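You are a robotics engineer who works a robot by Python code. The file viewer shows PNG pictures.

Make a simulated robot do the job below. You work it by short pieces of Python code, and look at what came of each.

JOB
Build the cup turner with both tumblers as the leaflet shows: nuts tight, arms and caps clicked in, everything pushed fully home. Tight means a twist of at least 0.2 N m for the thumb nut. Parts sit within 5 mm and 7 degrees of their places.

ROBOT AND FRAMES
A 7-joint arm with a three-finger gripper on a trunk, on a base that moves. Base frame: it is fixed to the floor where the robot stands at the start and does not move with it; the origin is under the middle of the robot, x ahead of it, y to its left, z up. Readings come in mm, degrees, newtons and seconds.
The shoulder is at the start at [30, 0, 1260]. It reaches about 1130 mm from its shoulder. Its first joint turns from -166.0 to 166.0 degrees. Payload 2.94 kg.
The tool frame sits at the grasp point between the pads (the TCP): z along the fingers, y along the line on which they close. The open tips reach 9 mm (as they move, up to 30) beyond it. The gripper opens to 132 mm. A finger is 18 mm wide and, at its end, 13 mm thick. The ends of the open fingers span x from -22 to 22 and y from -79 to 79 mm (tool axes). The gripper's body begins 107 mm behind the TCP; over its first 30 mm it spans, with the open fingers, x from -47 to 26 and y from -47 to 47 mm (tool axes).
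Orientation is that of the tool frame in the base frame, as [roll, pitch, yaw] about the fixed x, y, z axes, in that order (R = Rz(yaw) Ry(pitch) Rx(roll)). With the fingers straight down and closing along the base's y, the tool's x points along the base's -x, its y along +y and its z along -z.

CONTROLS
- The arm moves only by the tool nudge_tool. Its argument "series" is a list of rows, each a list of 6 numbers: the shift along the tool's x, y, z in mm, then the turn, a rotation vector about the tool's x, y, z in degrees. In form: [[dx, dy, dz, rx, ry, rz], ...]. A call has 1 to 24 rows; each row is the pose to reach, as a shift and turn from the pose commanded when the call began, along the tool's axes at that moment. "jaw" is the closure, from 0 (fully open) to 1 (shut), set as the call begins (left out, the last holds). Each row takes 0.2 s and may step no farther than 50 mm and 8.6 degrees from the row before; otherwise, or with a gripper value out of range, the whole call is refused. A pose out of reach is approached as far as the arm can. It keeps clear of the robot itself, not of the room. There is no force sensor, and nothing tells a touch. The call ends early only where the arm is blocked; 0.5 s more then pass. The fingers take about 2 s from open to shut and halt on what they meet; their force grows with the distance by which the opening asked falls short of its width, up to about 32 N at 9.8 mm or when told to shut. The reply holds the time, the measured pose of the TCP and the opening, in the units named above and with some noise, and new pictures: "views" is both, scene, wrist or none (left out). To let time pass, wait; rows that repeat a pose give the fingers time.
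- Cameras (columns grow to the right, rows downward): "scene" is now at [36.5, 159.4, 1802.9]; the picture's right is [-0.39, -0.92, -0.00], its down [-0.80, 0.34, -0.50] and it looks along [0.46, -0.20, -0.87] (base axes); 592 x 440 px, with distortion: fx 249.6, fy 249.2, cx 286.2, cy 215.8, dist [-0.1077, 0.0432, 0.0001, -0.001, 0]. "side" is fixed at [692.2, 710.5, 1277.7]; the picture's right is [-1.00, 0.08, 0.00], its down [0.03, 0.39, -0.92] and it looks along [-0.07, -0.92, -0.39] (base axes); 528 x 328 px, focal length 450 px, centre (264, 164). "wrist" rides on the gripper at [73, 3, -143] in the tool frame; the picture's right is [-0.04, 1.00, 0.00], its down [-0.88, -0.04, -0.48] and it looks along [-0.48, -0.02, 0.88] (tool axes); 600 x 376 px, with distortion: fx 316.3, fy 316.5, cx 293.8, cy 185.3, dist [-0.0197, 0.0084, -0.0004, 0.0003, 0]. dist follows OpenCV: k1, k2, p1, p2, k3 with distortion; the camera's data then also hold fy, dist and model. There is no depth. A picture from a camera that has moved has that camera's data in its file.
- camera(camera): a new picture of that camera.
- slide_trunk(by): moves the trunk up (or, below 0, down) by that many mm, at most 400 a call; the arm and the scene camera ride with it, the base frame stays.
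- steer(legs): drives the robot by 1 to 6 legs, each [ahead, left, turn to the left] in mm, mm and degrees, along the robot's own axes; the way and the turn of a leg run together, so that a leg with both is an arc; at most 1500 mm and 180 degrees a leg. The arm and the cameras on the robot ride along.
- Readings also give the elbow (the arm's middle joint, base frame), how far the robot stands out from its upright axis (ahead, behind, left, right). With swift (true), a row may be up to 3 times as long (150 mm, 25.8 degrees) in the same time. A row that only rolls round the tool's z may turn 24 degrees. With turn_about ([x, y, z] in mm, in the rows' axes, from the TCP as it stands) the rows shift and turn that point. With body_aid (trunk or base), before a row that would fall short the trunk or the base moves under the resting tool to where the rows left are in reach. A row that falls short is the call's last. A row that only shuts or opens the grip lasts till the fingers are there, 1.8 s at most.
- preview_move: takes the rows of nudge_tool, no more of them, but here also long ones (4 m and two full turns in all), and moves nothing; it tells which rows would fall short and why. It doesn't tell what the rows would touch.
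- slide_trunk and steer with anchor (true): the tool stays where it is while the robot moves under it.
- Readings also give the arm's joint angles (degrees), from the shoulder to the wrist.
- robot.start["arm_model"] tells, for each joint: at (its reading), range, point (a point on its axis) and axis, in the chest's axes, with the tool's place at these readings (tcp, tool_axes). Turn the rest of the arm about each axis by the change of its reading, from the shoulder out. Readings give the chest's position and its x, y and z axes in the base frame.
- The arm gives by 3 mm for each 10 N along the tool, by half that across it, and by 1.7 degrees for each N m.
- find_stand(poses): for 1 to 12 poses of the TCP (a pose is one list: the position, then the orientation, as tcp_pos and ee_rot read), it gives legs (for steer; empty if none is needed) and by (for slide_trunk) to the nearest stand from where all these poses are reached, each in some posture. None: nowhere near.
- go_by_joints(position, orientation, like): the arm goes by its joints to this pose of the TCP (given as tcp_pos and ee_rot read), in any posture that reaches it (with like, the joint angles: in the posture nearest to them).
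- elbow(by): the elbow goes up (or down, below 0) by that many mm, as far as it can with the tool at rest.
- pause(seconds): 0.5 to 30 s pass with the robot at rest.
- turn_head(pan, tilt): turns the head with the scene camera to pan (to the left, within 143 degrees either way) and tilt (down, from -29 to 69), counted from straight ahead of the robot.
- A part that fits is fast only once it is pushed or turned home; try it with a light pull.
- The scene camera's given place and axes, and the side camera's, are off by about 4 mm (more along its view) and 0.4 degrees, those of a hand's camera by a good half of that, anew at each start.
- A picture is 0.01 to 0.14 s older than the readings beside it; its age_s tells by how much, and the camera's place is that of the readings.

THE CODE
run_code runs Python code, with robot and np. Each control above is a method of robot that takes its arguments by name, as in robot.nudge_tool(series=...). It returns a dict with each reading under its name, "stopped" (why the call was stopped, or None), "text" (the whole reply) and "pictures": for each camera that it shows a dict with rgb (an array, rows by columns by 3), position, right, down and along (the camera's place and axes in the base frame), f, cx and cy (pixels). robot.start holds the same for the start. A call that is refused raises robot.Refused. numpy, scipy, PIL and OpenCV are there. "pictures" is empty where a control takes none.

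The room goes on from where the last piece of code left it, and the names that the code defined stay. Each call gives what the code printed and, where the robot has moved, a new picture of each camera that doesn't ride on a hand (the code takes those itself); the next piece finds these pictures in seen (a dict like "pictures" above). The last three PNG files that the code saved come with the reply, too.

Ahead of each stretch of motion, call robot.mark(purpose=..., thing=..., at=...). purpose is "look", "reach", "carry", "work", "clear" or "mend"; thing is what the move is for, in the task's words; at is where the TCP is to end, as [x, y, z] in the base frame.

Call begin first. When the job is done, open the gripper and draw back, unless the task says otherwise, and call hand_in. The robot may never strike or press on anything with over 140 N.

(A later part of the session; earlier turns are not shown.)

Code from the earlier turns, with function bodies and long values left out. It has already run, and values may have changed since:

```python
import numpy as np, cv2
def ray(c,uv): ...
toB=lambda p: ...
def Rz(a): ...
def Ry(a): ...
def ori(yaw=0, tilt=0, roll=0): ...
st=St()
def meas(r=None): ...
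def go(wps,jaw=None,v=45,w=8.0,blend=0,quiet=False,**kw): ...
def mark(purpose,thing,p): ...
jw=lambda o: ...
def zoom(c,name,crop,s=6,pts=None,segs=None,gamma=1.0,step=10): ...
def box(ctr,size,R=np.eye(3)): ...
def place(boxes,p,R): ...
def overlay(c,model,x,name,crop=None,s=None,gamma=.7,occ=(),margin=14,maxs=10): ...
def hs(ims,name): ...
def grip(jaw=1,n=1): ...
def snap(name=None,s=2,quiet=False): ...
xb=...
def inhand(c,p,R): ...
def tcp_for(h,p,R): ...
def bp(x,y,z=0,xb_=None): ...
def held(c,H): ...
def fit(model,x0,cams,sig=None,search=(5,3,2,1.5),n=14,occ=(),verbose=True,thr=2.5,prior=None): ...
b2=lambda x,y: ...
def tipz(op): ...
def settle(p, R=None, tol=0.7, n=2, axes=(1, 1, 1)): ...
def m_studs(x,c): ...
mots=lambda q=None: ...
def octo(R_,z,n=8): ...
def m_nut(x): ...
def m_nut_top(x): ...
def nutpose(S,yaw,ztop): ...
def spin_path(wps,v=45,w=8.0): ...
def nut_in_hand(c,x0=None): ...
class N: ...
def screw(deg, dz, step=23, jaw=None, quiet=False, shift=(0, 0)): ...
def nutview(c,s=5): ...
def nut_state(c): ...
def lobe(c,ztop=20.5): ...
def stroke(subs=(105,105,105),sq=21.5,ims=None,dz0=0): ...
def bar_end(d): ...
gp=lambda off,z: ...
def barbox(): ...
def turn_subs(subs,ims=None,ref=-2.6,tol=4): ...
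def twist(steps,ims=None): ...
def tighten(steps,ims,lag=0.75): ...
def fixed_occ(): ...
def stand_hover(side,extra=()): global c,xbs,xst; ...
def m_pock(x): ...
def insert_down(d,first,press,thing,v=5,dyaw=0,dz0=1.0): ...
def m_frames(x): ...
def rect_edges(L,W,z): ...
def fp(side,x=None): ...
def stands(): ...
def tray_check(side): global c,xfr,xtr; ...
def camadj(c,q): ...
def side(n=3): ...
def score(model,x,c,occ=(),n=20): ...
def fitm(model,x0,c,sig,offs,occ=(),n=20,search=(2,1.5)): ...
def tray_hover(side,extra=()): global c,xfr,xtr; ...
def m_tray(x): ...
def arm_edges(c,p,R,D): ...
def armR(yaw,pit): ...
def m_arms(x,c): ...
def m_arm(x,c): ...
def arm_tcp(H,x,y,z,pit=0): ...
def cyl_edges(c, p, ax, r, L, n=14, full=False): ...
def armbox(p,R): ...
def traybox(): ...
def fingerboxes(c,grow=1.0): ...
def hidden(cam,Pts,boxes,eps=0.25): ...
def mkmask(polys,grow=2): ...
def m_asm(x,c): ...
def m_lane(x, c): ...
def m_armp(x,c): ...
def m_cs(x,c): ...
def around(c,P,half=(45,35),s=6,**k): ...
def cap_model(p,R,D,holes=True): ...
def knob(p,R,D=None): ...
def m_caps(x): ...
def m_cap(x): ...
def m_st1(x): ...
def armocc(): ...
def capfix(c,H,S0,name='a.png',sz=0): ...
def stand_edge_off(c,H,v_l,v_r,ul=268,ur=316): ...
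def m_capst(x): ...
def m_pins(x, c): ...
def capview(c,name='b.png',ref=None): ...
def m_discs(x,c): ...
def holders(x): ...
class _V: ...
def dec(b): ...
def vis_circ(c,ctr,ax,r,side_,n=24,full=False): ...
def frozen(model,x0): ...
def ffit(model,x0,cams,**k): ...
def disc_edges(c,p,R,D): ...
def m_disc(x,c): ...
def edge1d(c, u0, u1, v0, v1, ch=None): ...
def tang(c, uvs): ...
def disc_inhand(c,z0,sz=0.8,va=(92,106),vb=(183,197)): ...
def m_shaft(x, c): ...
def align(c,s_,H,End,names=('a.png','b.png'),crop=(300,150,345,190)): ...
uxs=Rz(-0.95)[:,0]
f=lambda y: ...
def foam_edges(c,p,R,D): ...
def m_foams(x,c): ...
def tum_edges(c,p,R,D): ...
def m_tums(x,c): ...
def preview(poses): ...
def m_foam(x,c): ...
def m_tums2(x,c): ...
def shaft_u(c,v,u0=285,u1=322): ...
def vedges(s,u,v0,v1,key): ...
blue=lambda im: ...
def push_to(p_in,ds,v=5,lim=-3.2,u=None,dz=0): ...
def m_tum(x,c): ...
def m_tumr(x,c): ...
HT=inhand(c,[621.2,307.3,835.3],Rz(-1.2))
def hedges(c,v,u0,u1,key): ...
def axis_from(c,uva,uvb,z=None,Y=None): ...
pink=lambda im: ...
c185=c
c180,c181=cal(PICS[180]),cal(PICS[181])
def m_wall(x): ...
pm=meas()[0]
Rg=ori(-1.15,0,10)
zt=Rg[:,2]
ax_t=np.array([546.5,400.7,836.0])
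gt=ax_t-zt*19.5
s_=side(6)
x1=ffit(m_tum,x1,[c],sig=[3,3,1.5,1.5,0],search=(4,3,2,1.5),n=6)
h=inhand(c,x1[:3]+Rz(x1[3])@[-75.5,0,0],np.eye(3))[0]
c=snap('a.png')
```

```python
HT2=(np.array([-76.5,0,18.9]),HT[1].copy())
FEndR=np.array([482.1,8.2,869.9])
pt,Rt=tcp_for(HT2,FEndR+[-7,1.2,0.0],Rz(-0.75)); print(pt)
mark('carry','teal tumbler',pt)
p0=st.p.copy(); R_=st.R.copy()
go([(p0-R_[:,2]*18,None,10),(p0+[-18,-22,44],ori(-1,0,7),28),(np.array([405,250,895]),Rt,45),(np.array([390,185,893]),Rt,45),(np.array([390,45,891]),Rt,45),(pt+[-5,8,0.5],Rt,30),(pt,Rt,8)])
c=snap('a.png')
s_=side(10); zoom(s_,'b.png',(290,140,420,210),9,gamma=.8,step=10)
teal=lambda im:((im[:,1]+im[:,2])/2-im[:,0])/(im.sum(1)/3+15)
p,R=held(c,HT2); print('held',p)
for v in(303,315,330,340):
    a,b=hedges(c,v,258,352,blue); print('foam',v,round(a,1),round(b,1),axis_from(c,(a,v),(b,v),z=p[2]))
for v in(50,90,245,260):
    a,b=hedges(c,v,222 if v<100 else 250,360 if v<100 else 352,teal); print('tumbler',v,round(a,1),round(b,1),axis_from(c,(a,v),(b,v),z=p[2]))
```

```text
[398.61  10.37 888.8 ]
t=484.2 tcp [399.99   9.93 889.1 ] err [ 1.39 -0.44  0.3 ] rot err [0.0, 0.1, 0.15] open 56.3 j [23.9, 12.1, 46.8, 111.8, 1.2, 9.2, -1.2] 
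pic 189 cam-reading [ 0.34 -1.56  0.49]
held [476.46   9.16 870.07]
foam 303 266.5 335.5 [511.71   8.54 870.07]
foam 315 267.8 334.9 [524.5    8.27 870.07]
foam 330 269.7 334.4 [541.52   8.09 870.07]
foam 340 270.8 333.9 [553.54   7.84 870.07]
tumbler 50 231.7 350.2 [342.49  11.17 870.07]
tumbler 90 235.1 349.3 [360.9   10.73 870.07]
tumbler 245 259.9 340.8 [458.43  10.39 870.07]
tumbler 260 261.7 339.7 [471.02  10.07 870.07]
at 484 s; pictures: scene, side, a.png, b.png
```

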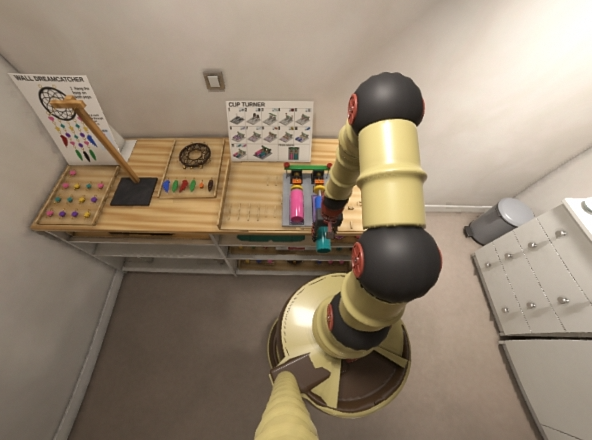

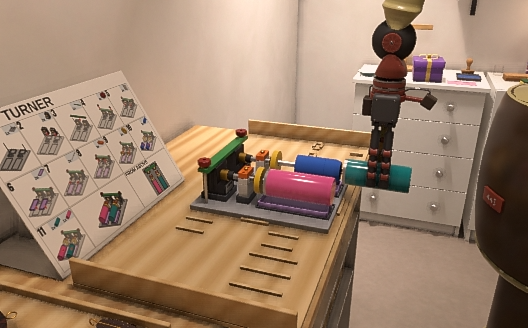

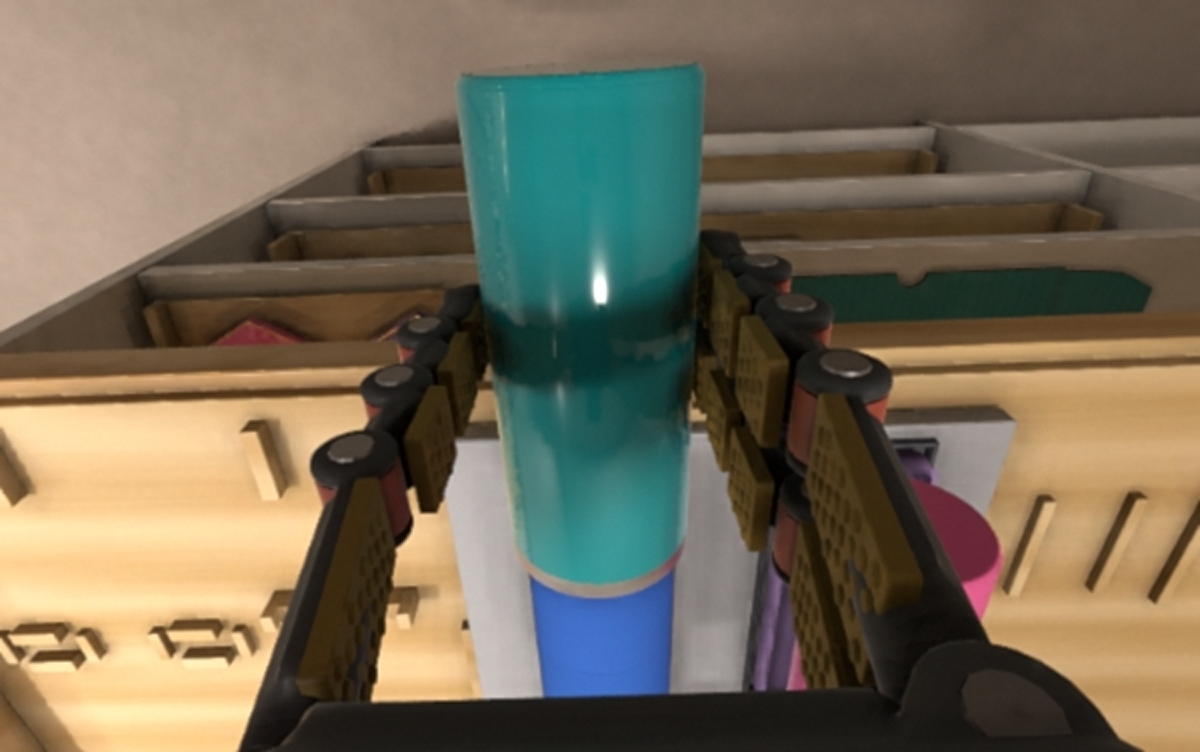

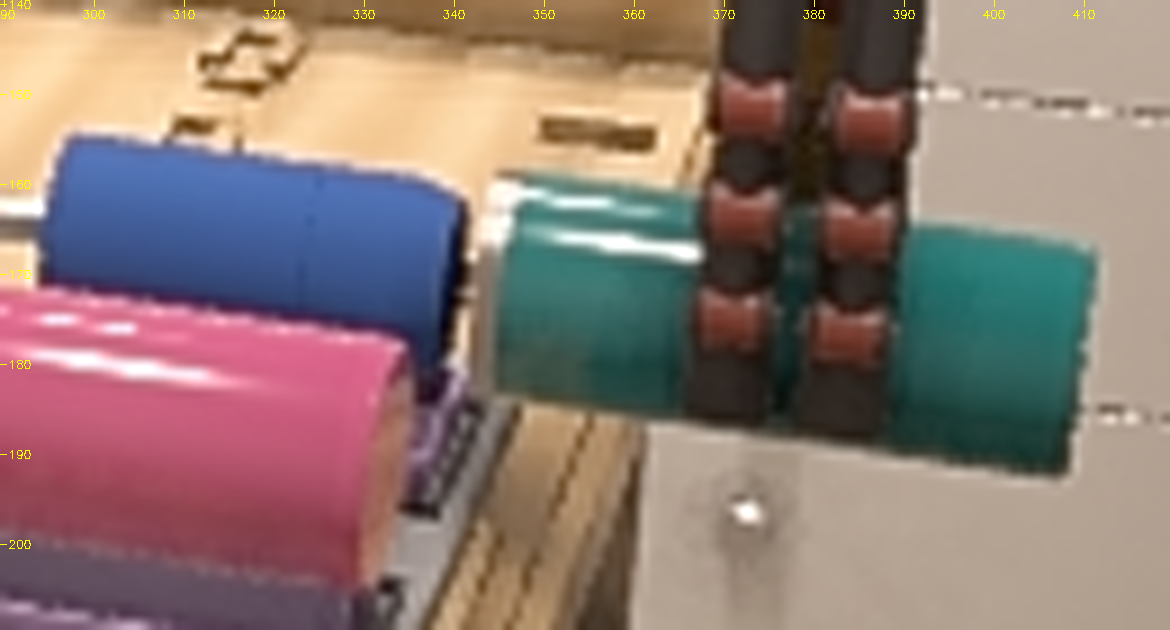

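```python
def topedge(s,u,v0,v1):
    m=np.asarray(s['rgb'],float)[v0:v1,u,0]; hi=m[:2].mean(); lo=m.min(); thr=(hi+lo)/2; k=np.argmax(m<thr); return v0+k-(thr-m[k])/(m[k-1]-m[k])
def axis_z(s,u,v,Y,r):
    o,d=ray(s,(u,v)); n=np.array([0,-d[2],d[1]]); n/=np.linalg.norm(n); n*=np.sign(n[2])
    return o[2]+(-r-n[1]*(Y-o[1]))/n[2]
for u in(300,305,322,327,332): v=topedge(s_,u,150,166); print('foam',u,round(v,2),round(axis_z(s_,u,v,8.6,25),2))
for u in(360,364,393,398,404): v=topedge(s_,u,157 if u<370 else 160,163 if u<370 else 172); print('tumbler',u,round(v,2),round(axis_z(s_,u,v,9.5,28),2))
for u in(364,393,398,404):
    m=np.asarray(s_['rgb'],float)[180:198,u,0]; thr=(m[-2:].mean()+m.min())/2; k=len(m)-1-np.argmax(m[::-1]<thr); v=180+k+(thr-m[k])/(m[k+1]-m[k]); print('tumbler bottom',u,round(v,2),round(axis_z(s_,u,v,9.5,-28),2))
```

```text
foam 300 154.64 870.36
foam 305 155.37 870.13
foam 322 157.65 869.8
foam 327 157.86 870.8
foam 332 158.64 870.45
tumbler 360 159.91 872.86
tumbler 364 160.61 872.38
tumbler 393 164.67 871.37
tumbler 398 165.36 871.22
tumbler 404 165.89 871.71
tumbler bottom 364 186.21 873.3
tumbler bottom 393 190.46 872.92
tumbler bottom 398 191.28 872.66
tumbler bottom 404 192.32 872.23
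at 484 s; pictures: none, as the robot has not moved
```

```python
p_in=st.p+[0,-0.1,-1.7]; m0=meas()[0]; Rg=Rz(-0.25)@Ry(0.35)@st.R
mark('work','teal tumbler',m0+uxs*143)
go([(p_in+uxs*3,Rg,3),(p_in+uxs*32,None,4.9)])
e=meas()[0]-st.p
if e[0]>-3.0:
    go([(p_in+uxs*80+[0,0,0.2],None,10)]); e=meas()[0]-st.p
    if e[0]>-3.0: go([(p_in+uxs*130+[0,0,0.3],None,12),(p_in+uxs*140+[0,0,0.3],None,5)])
c=snap('a.png'); print(held(c,HT2)[0])
s_=side(6); zoom(s_,'b.png',(225,140,365,210),8,gamma=.8,step=10)
```

```text
t=486.1 tcp [431.08   9.05 888.3 ] err [ 0.48 -0.69  1.2 ] rot err [0.1, -0.25, 0.2] open 56.3 j [24.1, 14.9, 45.3, 107.7, 1.1, 11.9, -1.1] 
t=487.6 tcp [477.73   7.15 889.3 ] err [-0.86 -1.79  2.  ] rot err [0.1, -0.15, 0.2] open 56.3 j [24.1, 18.9, 42.8, 101.8, 0.9, 16.5, -0.9] 
t=489.4 tcp [536.48   6.75 889.1 ] err [-2.11 -1.19  1.7 ] rot err [0.0, -0.15, 0.1] open 56.3 j [24.1, 24.5, 39.5, 93.8, 0.6, 22.2, -0.5] 
pic 190 cam-reading [ 2.4  0.3 -0.8]
[612.91   5.59 869.93]
at 489 s; pictures: scene, side, a.png, b.png
```

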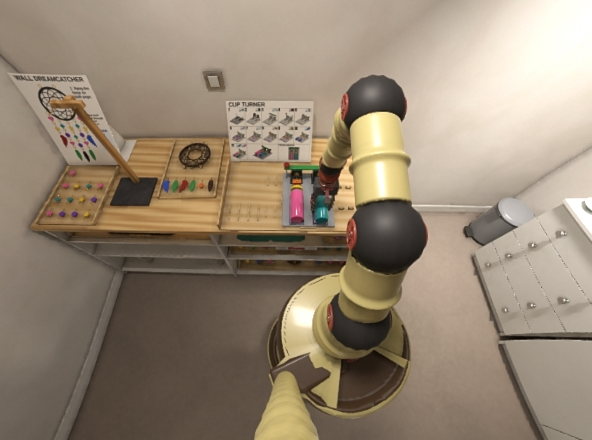

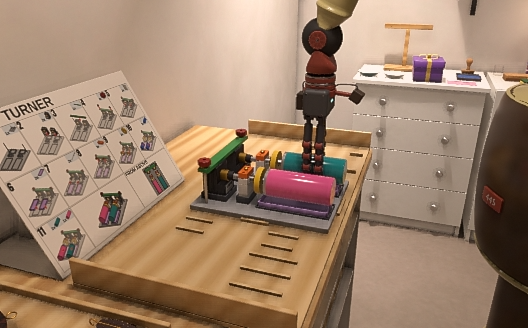

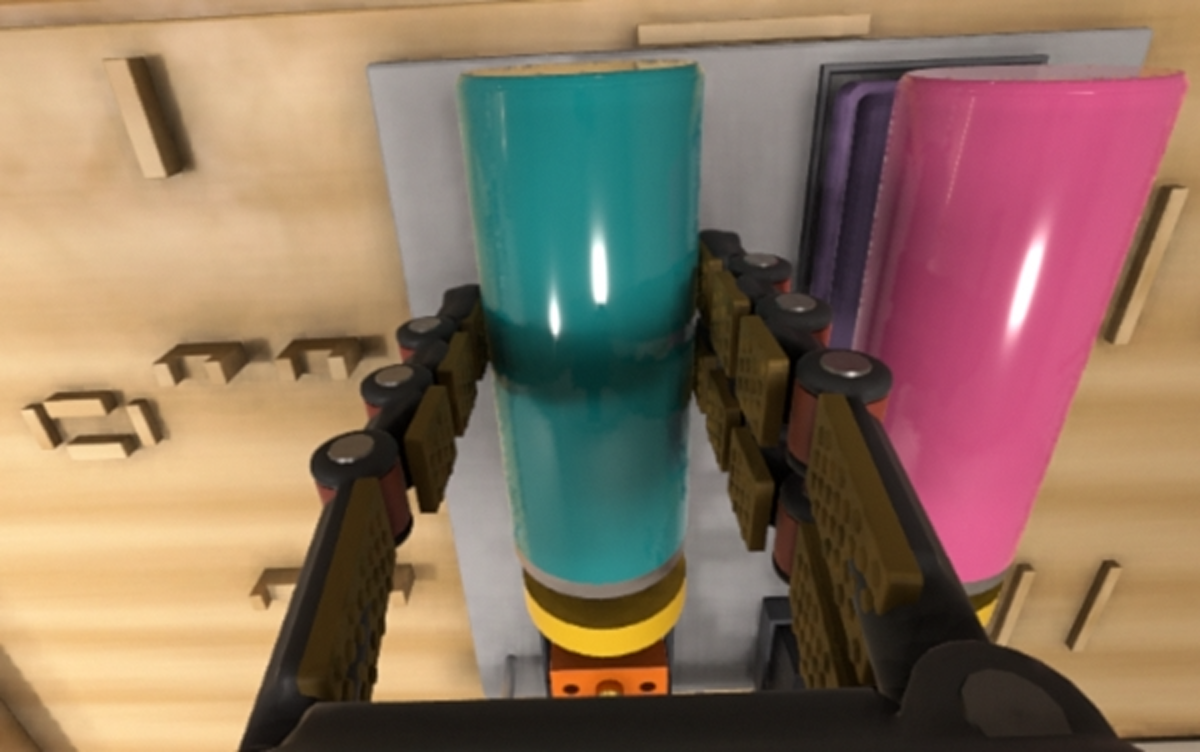

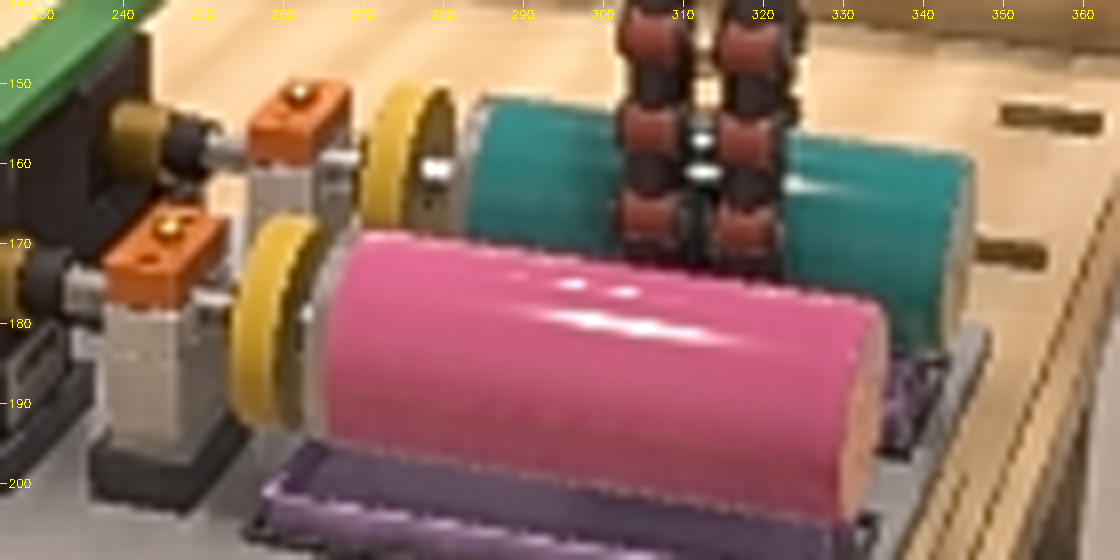

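```python
d=147.0
go([(p_in+uxs*d+[0,0,0.3],None,2.5)]); ca=snap(quiet=True)
while (meas()[0]-st.p)[0]>-4.2 and d<151:
    d+=2.0; go([(p_in+uxs*d+[0,0,0.3],None,2)])
c=snap('b.png'); c192=c; print(d,held(c,HT2)[0])
hs([zoom(k,None,(250,260,350,345),5,gamma=.7) for k in(c185,ca,c)],'a.png')
```

```text
t=490.2 tcp [542.4    6.91 888.5 ] err [-3.18 -0.92  1.1 ] rot err [0.1, -0.05, 0.2] open 56.3 j [24.1, 25.3, 39.1, 92.8, 0.6, 23.0, -0.5] 
t=490.6 tcp [542.59   6.99 888.6 ] err [-5.   -0.81  1.2 ] rot err [0.11, 0.05, 0.2] open 56.3 j [24.1, 25.5, 39.0, 92.7, 0.6, 23.1, -0.5] 
pic 192 cam-reading [ 0.51 -0.59  0.27]
149.0 [618.95   5.99 869.17]
at 491 s; pictures: scene, side, b.png, a.png
```

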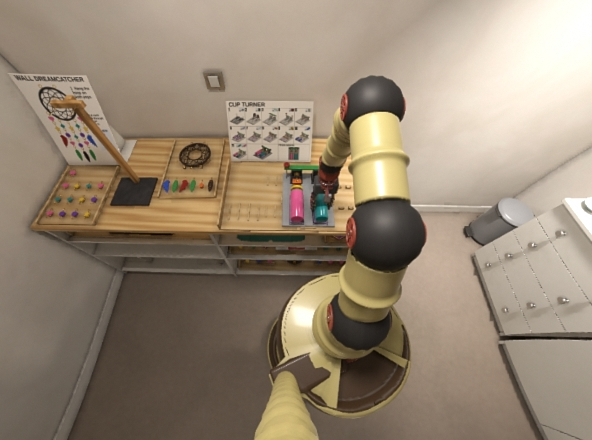

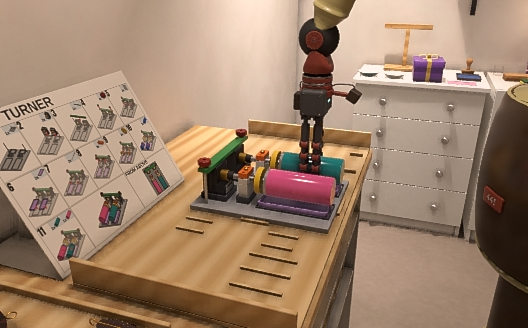

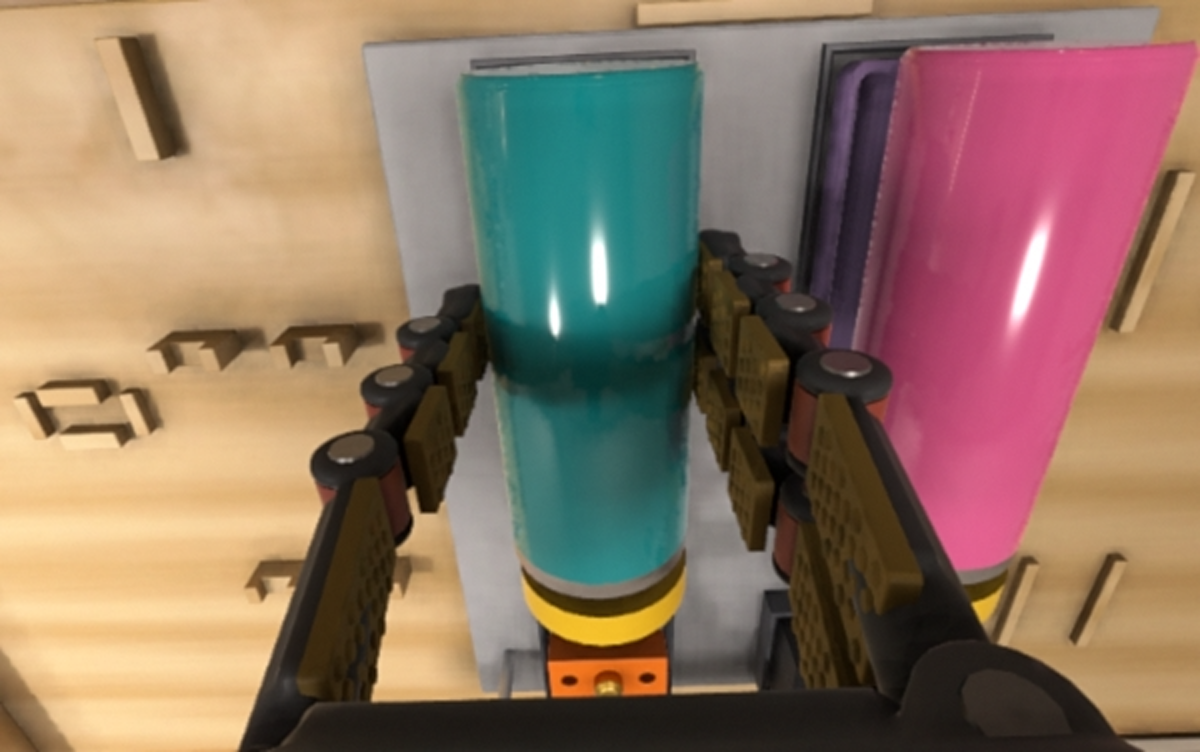

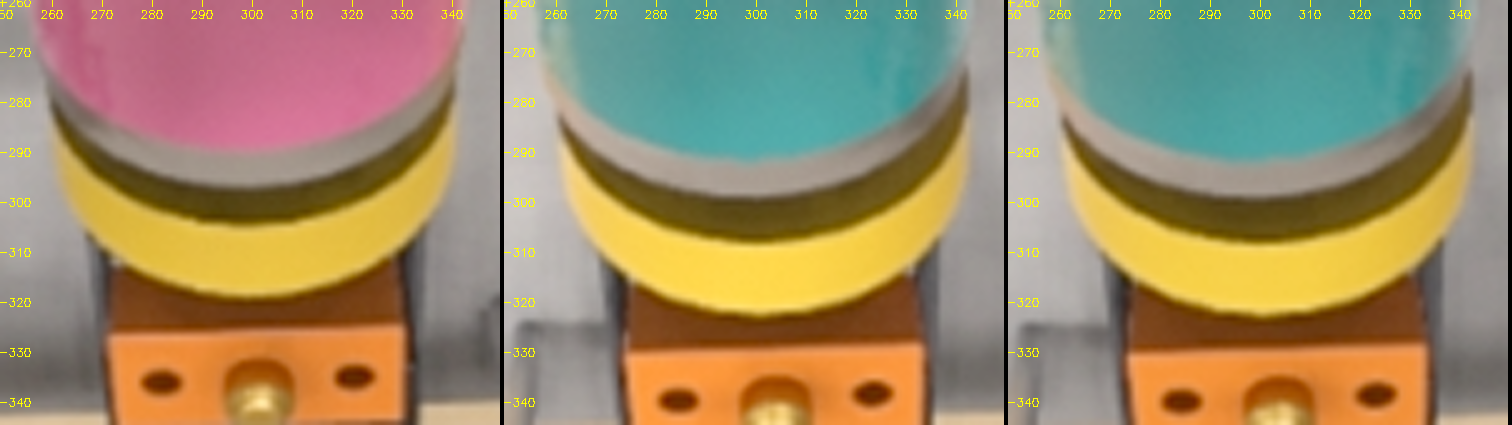

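```python
pm=meas()[0]
pe=np.array([585.0,50,1010])
mark('clear','teal tumbler',pe)
go([(np.array([pm[0]+1.2,st.p[1]-0.3,st.p[2]]),None)],jaw=jw(65),quiet=True); grip(jw(65))
go([(np.array([pm[0]+1.2,st.p[1],936]),None,15)],quiet=True)
go([(pe,ori(-1.0),25)],jaw=0)
c=snap('a.png'); cF=c
s_=side(12); zoom(s_,'b.png',(185,120,365,235),7,gamma=.8,step=10)
```

```text
t=492.0 tcp [544.69   6.15 888.2 ] err [ 0.9  -1.35  0.8 ] rot err [0.11, 0.15, 0.1] open 64.7 j [24.2, 25.5, 39.0, 92.6, 0.6, 23.2, -0.6] 
t=494.6 tcp [ 584.86   48.38 1011.5 ] err [-0.14 -1.62  1.5 ] rot err [-0.1, 0.3, 0.2] open 131.9 j [19.7, 18.4, 32.0, 92.2, 0.0, 37.4, 4.4] 
pic 193 cam-reading [ 1.43  0.48 -1.64]
at 495 s; pictures: scene, side, a.png, b.png
```

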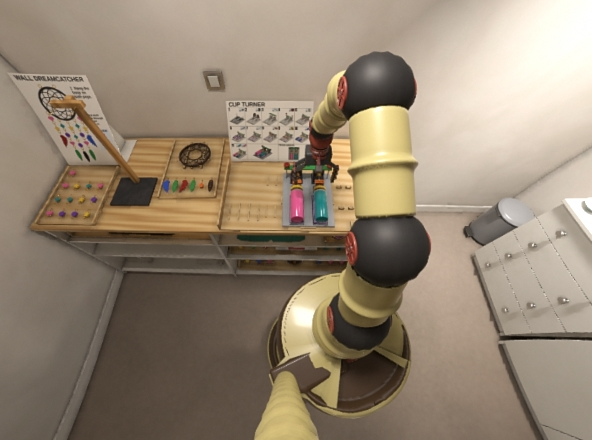

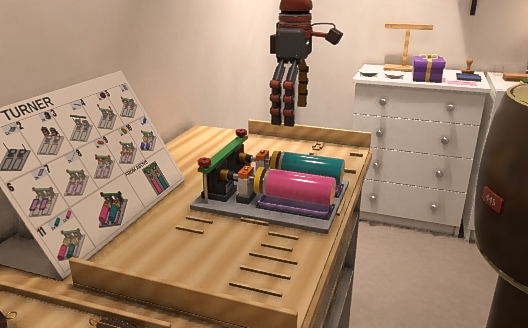

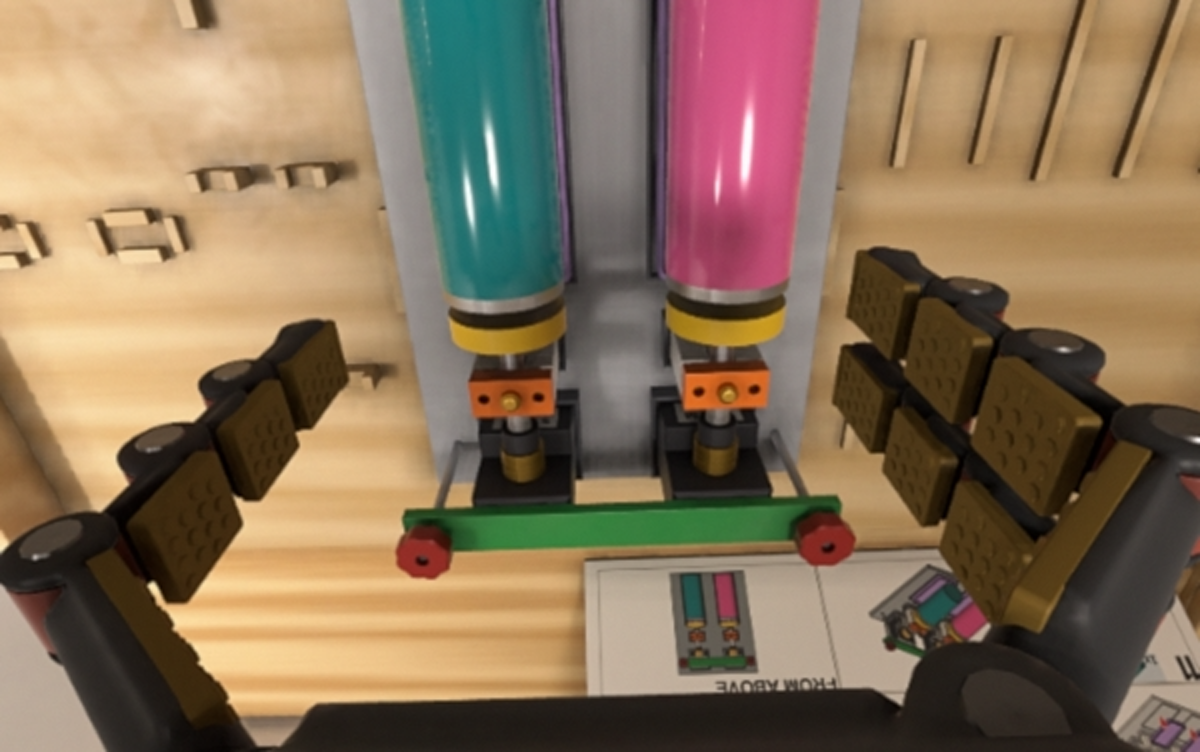

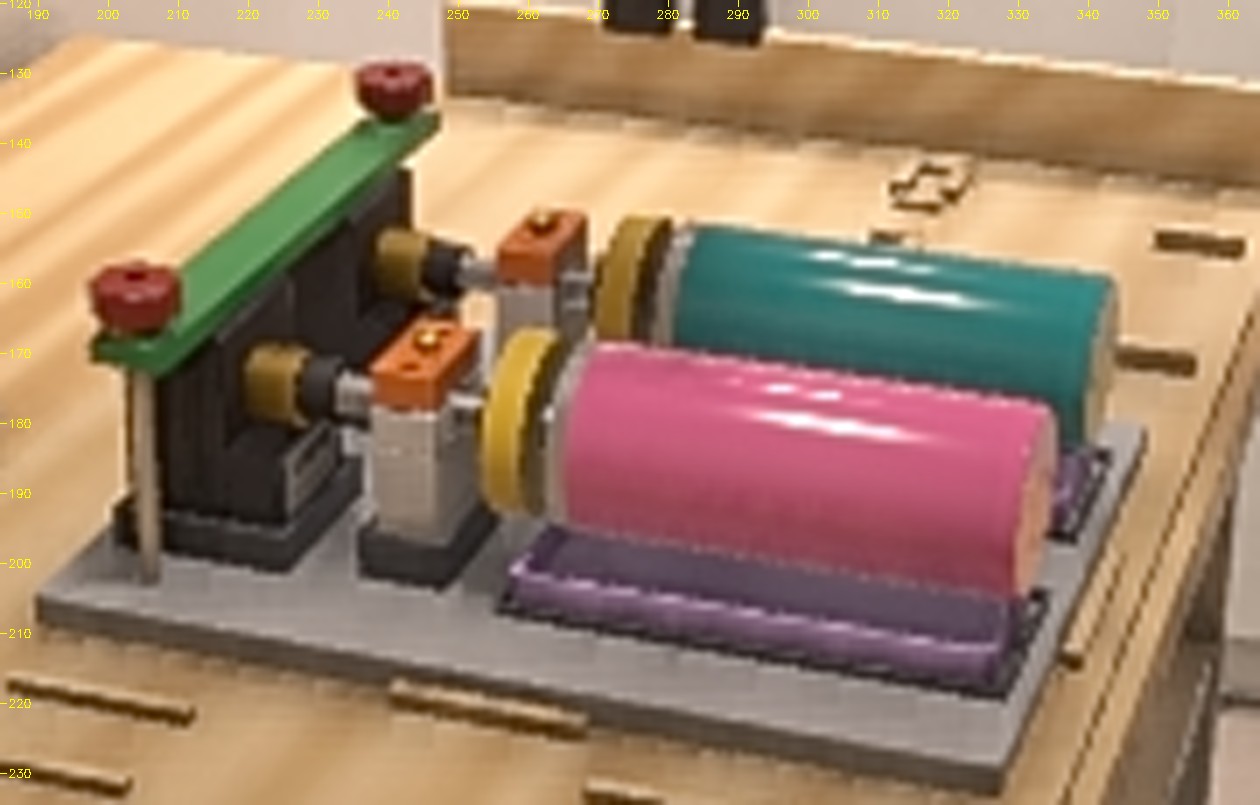

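```python
sA=s_
robot.mark(purpose='look',thing='cup turner',at=[float(x) for x in toB(meas()[0])])
st.last=robot.pause(seconds=4)
c=snap(quiet=True); s_=side(12)
c['mask']=np.zeros((376,600),np.uint8)
rel=lambda p:np.round(Rz(-xb[2])@(np.array(p)-bp(0,0,0)),1)
for sg,nm in[(1,'left'),(-1,'right')]:
    tb=place([box([-70,0,0],[140,50,50])],bp(-112,52*sg,49),Rz(xb[2]))
    xk=fit(m_cap,np.r_[bp(-65,52*sg)[:2],-1,876.5],[c,s_],sig=[2,2,1,2],search=(2.5,1.5,1.2),n=8,verbose=False); print(nm,'cap',rel([xk[0],xk[1],xk[3]]),round(xk[2]-xb[2],1))
    xq=ffit(m_disc,np.r_[bp(-99,52*sg,49),-1,0],[c,s_],sig=[2,2,2,2,2],search=(2.5,1.5,1.2),n=5,occ=tb,verbose=False); print(nm,'disc',rel(xq[:3]),np.round([xq[3]-xb[2],xq[4]],1))
    xq=ffit(m_tum,np.r_[bp(-112,52*sg,48.5),-1,0],[c,s_],sig=[2,2,2,1,1],search=(2.5,1.5,1.2),n=6,verbose=False); print(nm,'tumbler rim',rel(xq[:3]),np.round([xq[3]-xb[2],xq[4]],1))
zoom(c,'a.png',(190,125,440,295),5,gamma=.7)
d=np.abs(np.asarray(sA['rgb'],float)-np.asarray(s_['rgb'],float)).mean(2)[125:232,188:350]; print('change over the wait: mean %.2f, 99.5%% %.1f'%(d.mean(),np.percentile(d,99.5)))
sc=robot.camera(camera='scene')['pictures']['scene']
a=cv2.resize(np.asarray(robot.start['pictures']['scene']['rgb']).astype(np.uint8),None,fx=1.3,fy=1.3); b=cv2.resize(np.asarray(sc['rgb']).astype(np.uint8),None,fx=1.3,fy=1.3); hs([a,b],'b.png')
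```

```text
left cap [-63.9  52.2  57.2] 0.0
left disc [-98.1  52.4  51.3] [-0.4 -1.3]
left tumbler rim [-112.5   52.6   49.1] [0.1 0.5]
right cap [-63.9 -51.2  56.8] 0.5
right disc [-97.  -51.8  49.6] [-0. -2.]
right tumbler rim [-111.7  -52.1   47.9] [-0.   0.1]
change over the wait: mean 0.30, 99.5% 1.5
at 499 s; pictures: scene, side, a.png, b.png
```

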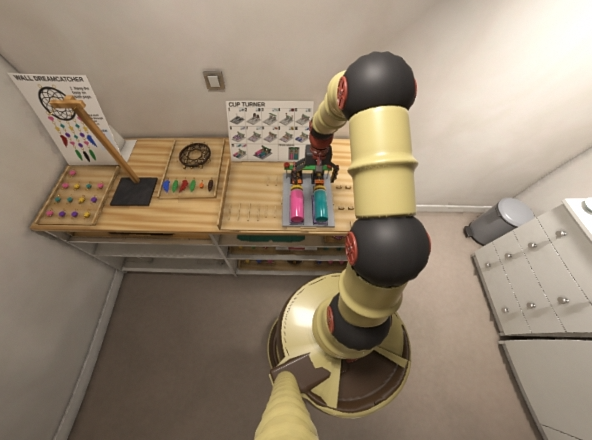

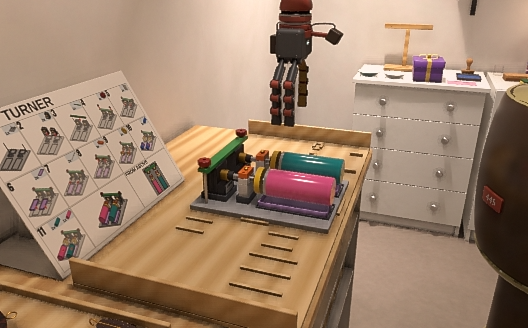

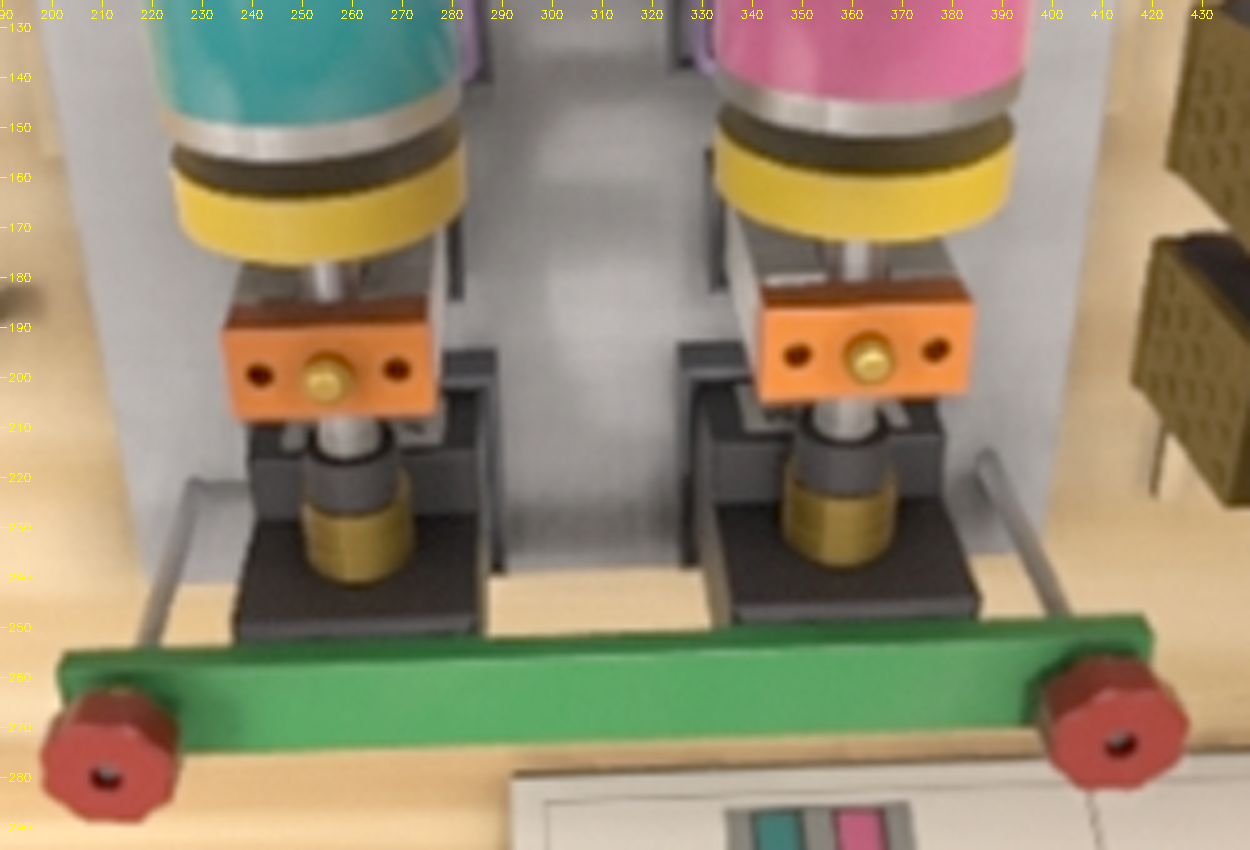

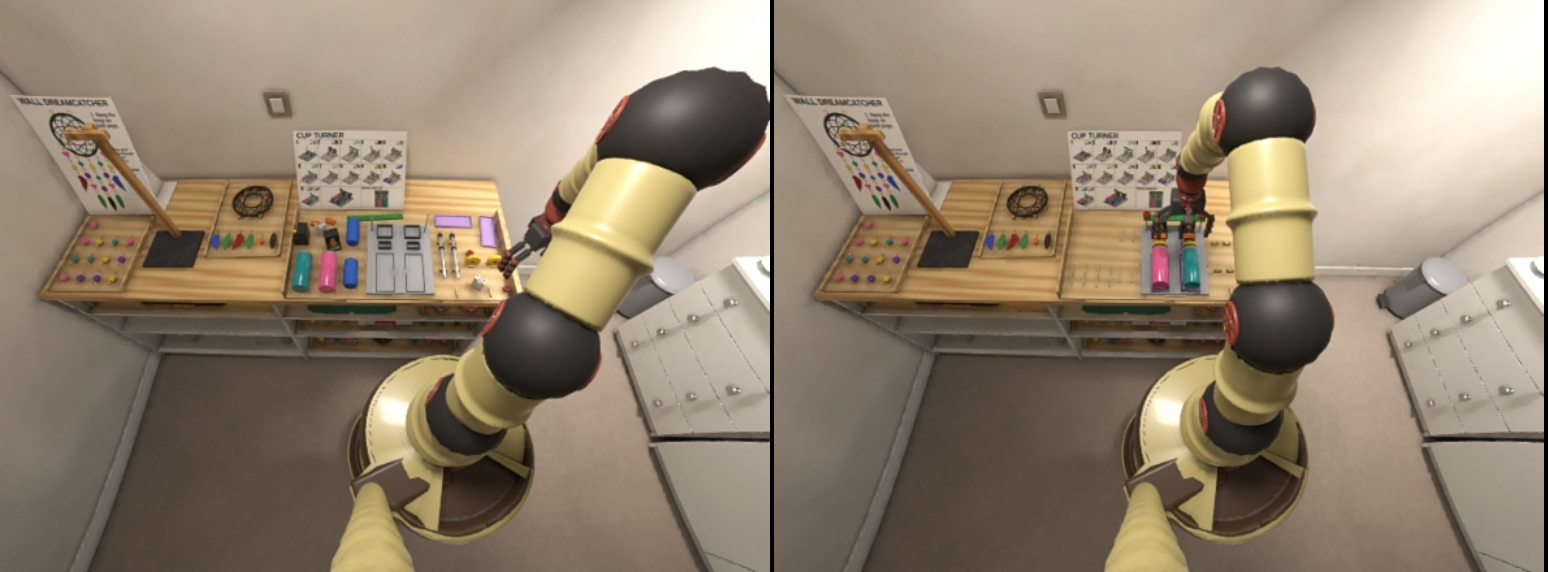

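Request:
hand_in()

```text
Handed in.
```

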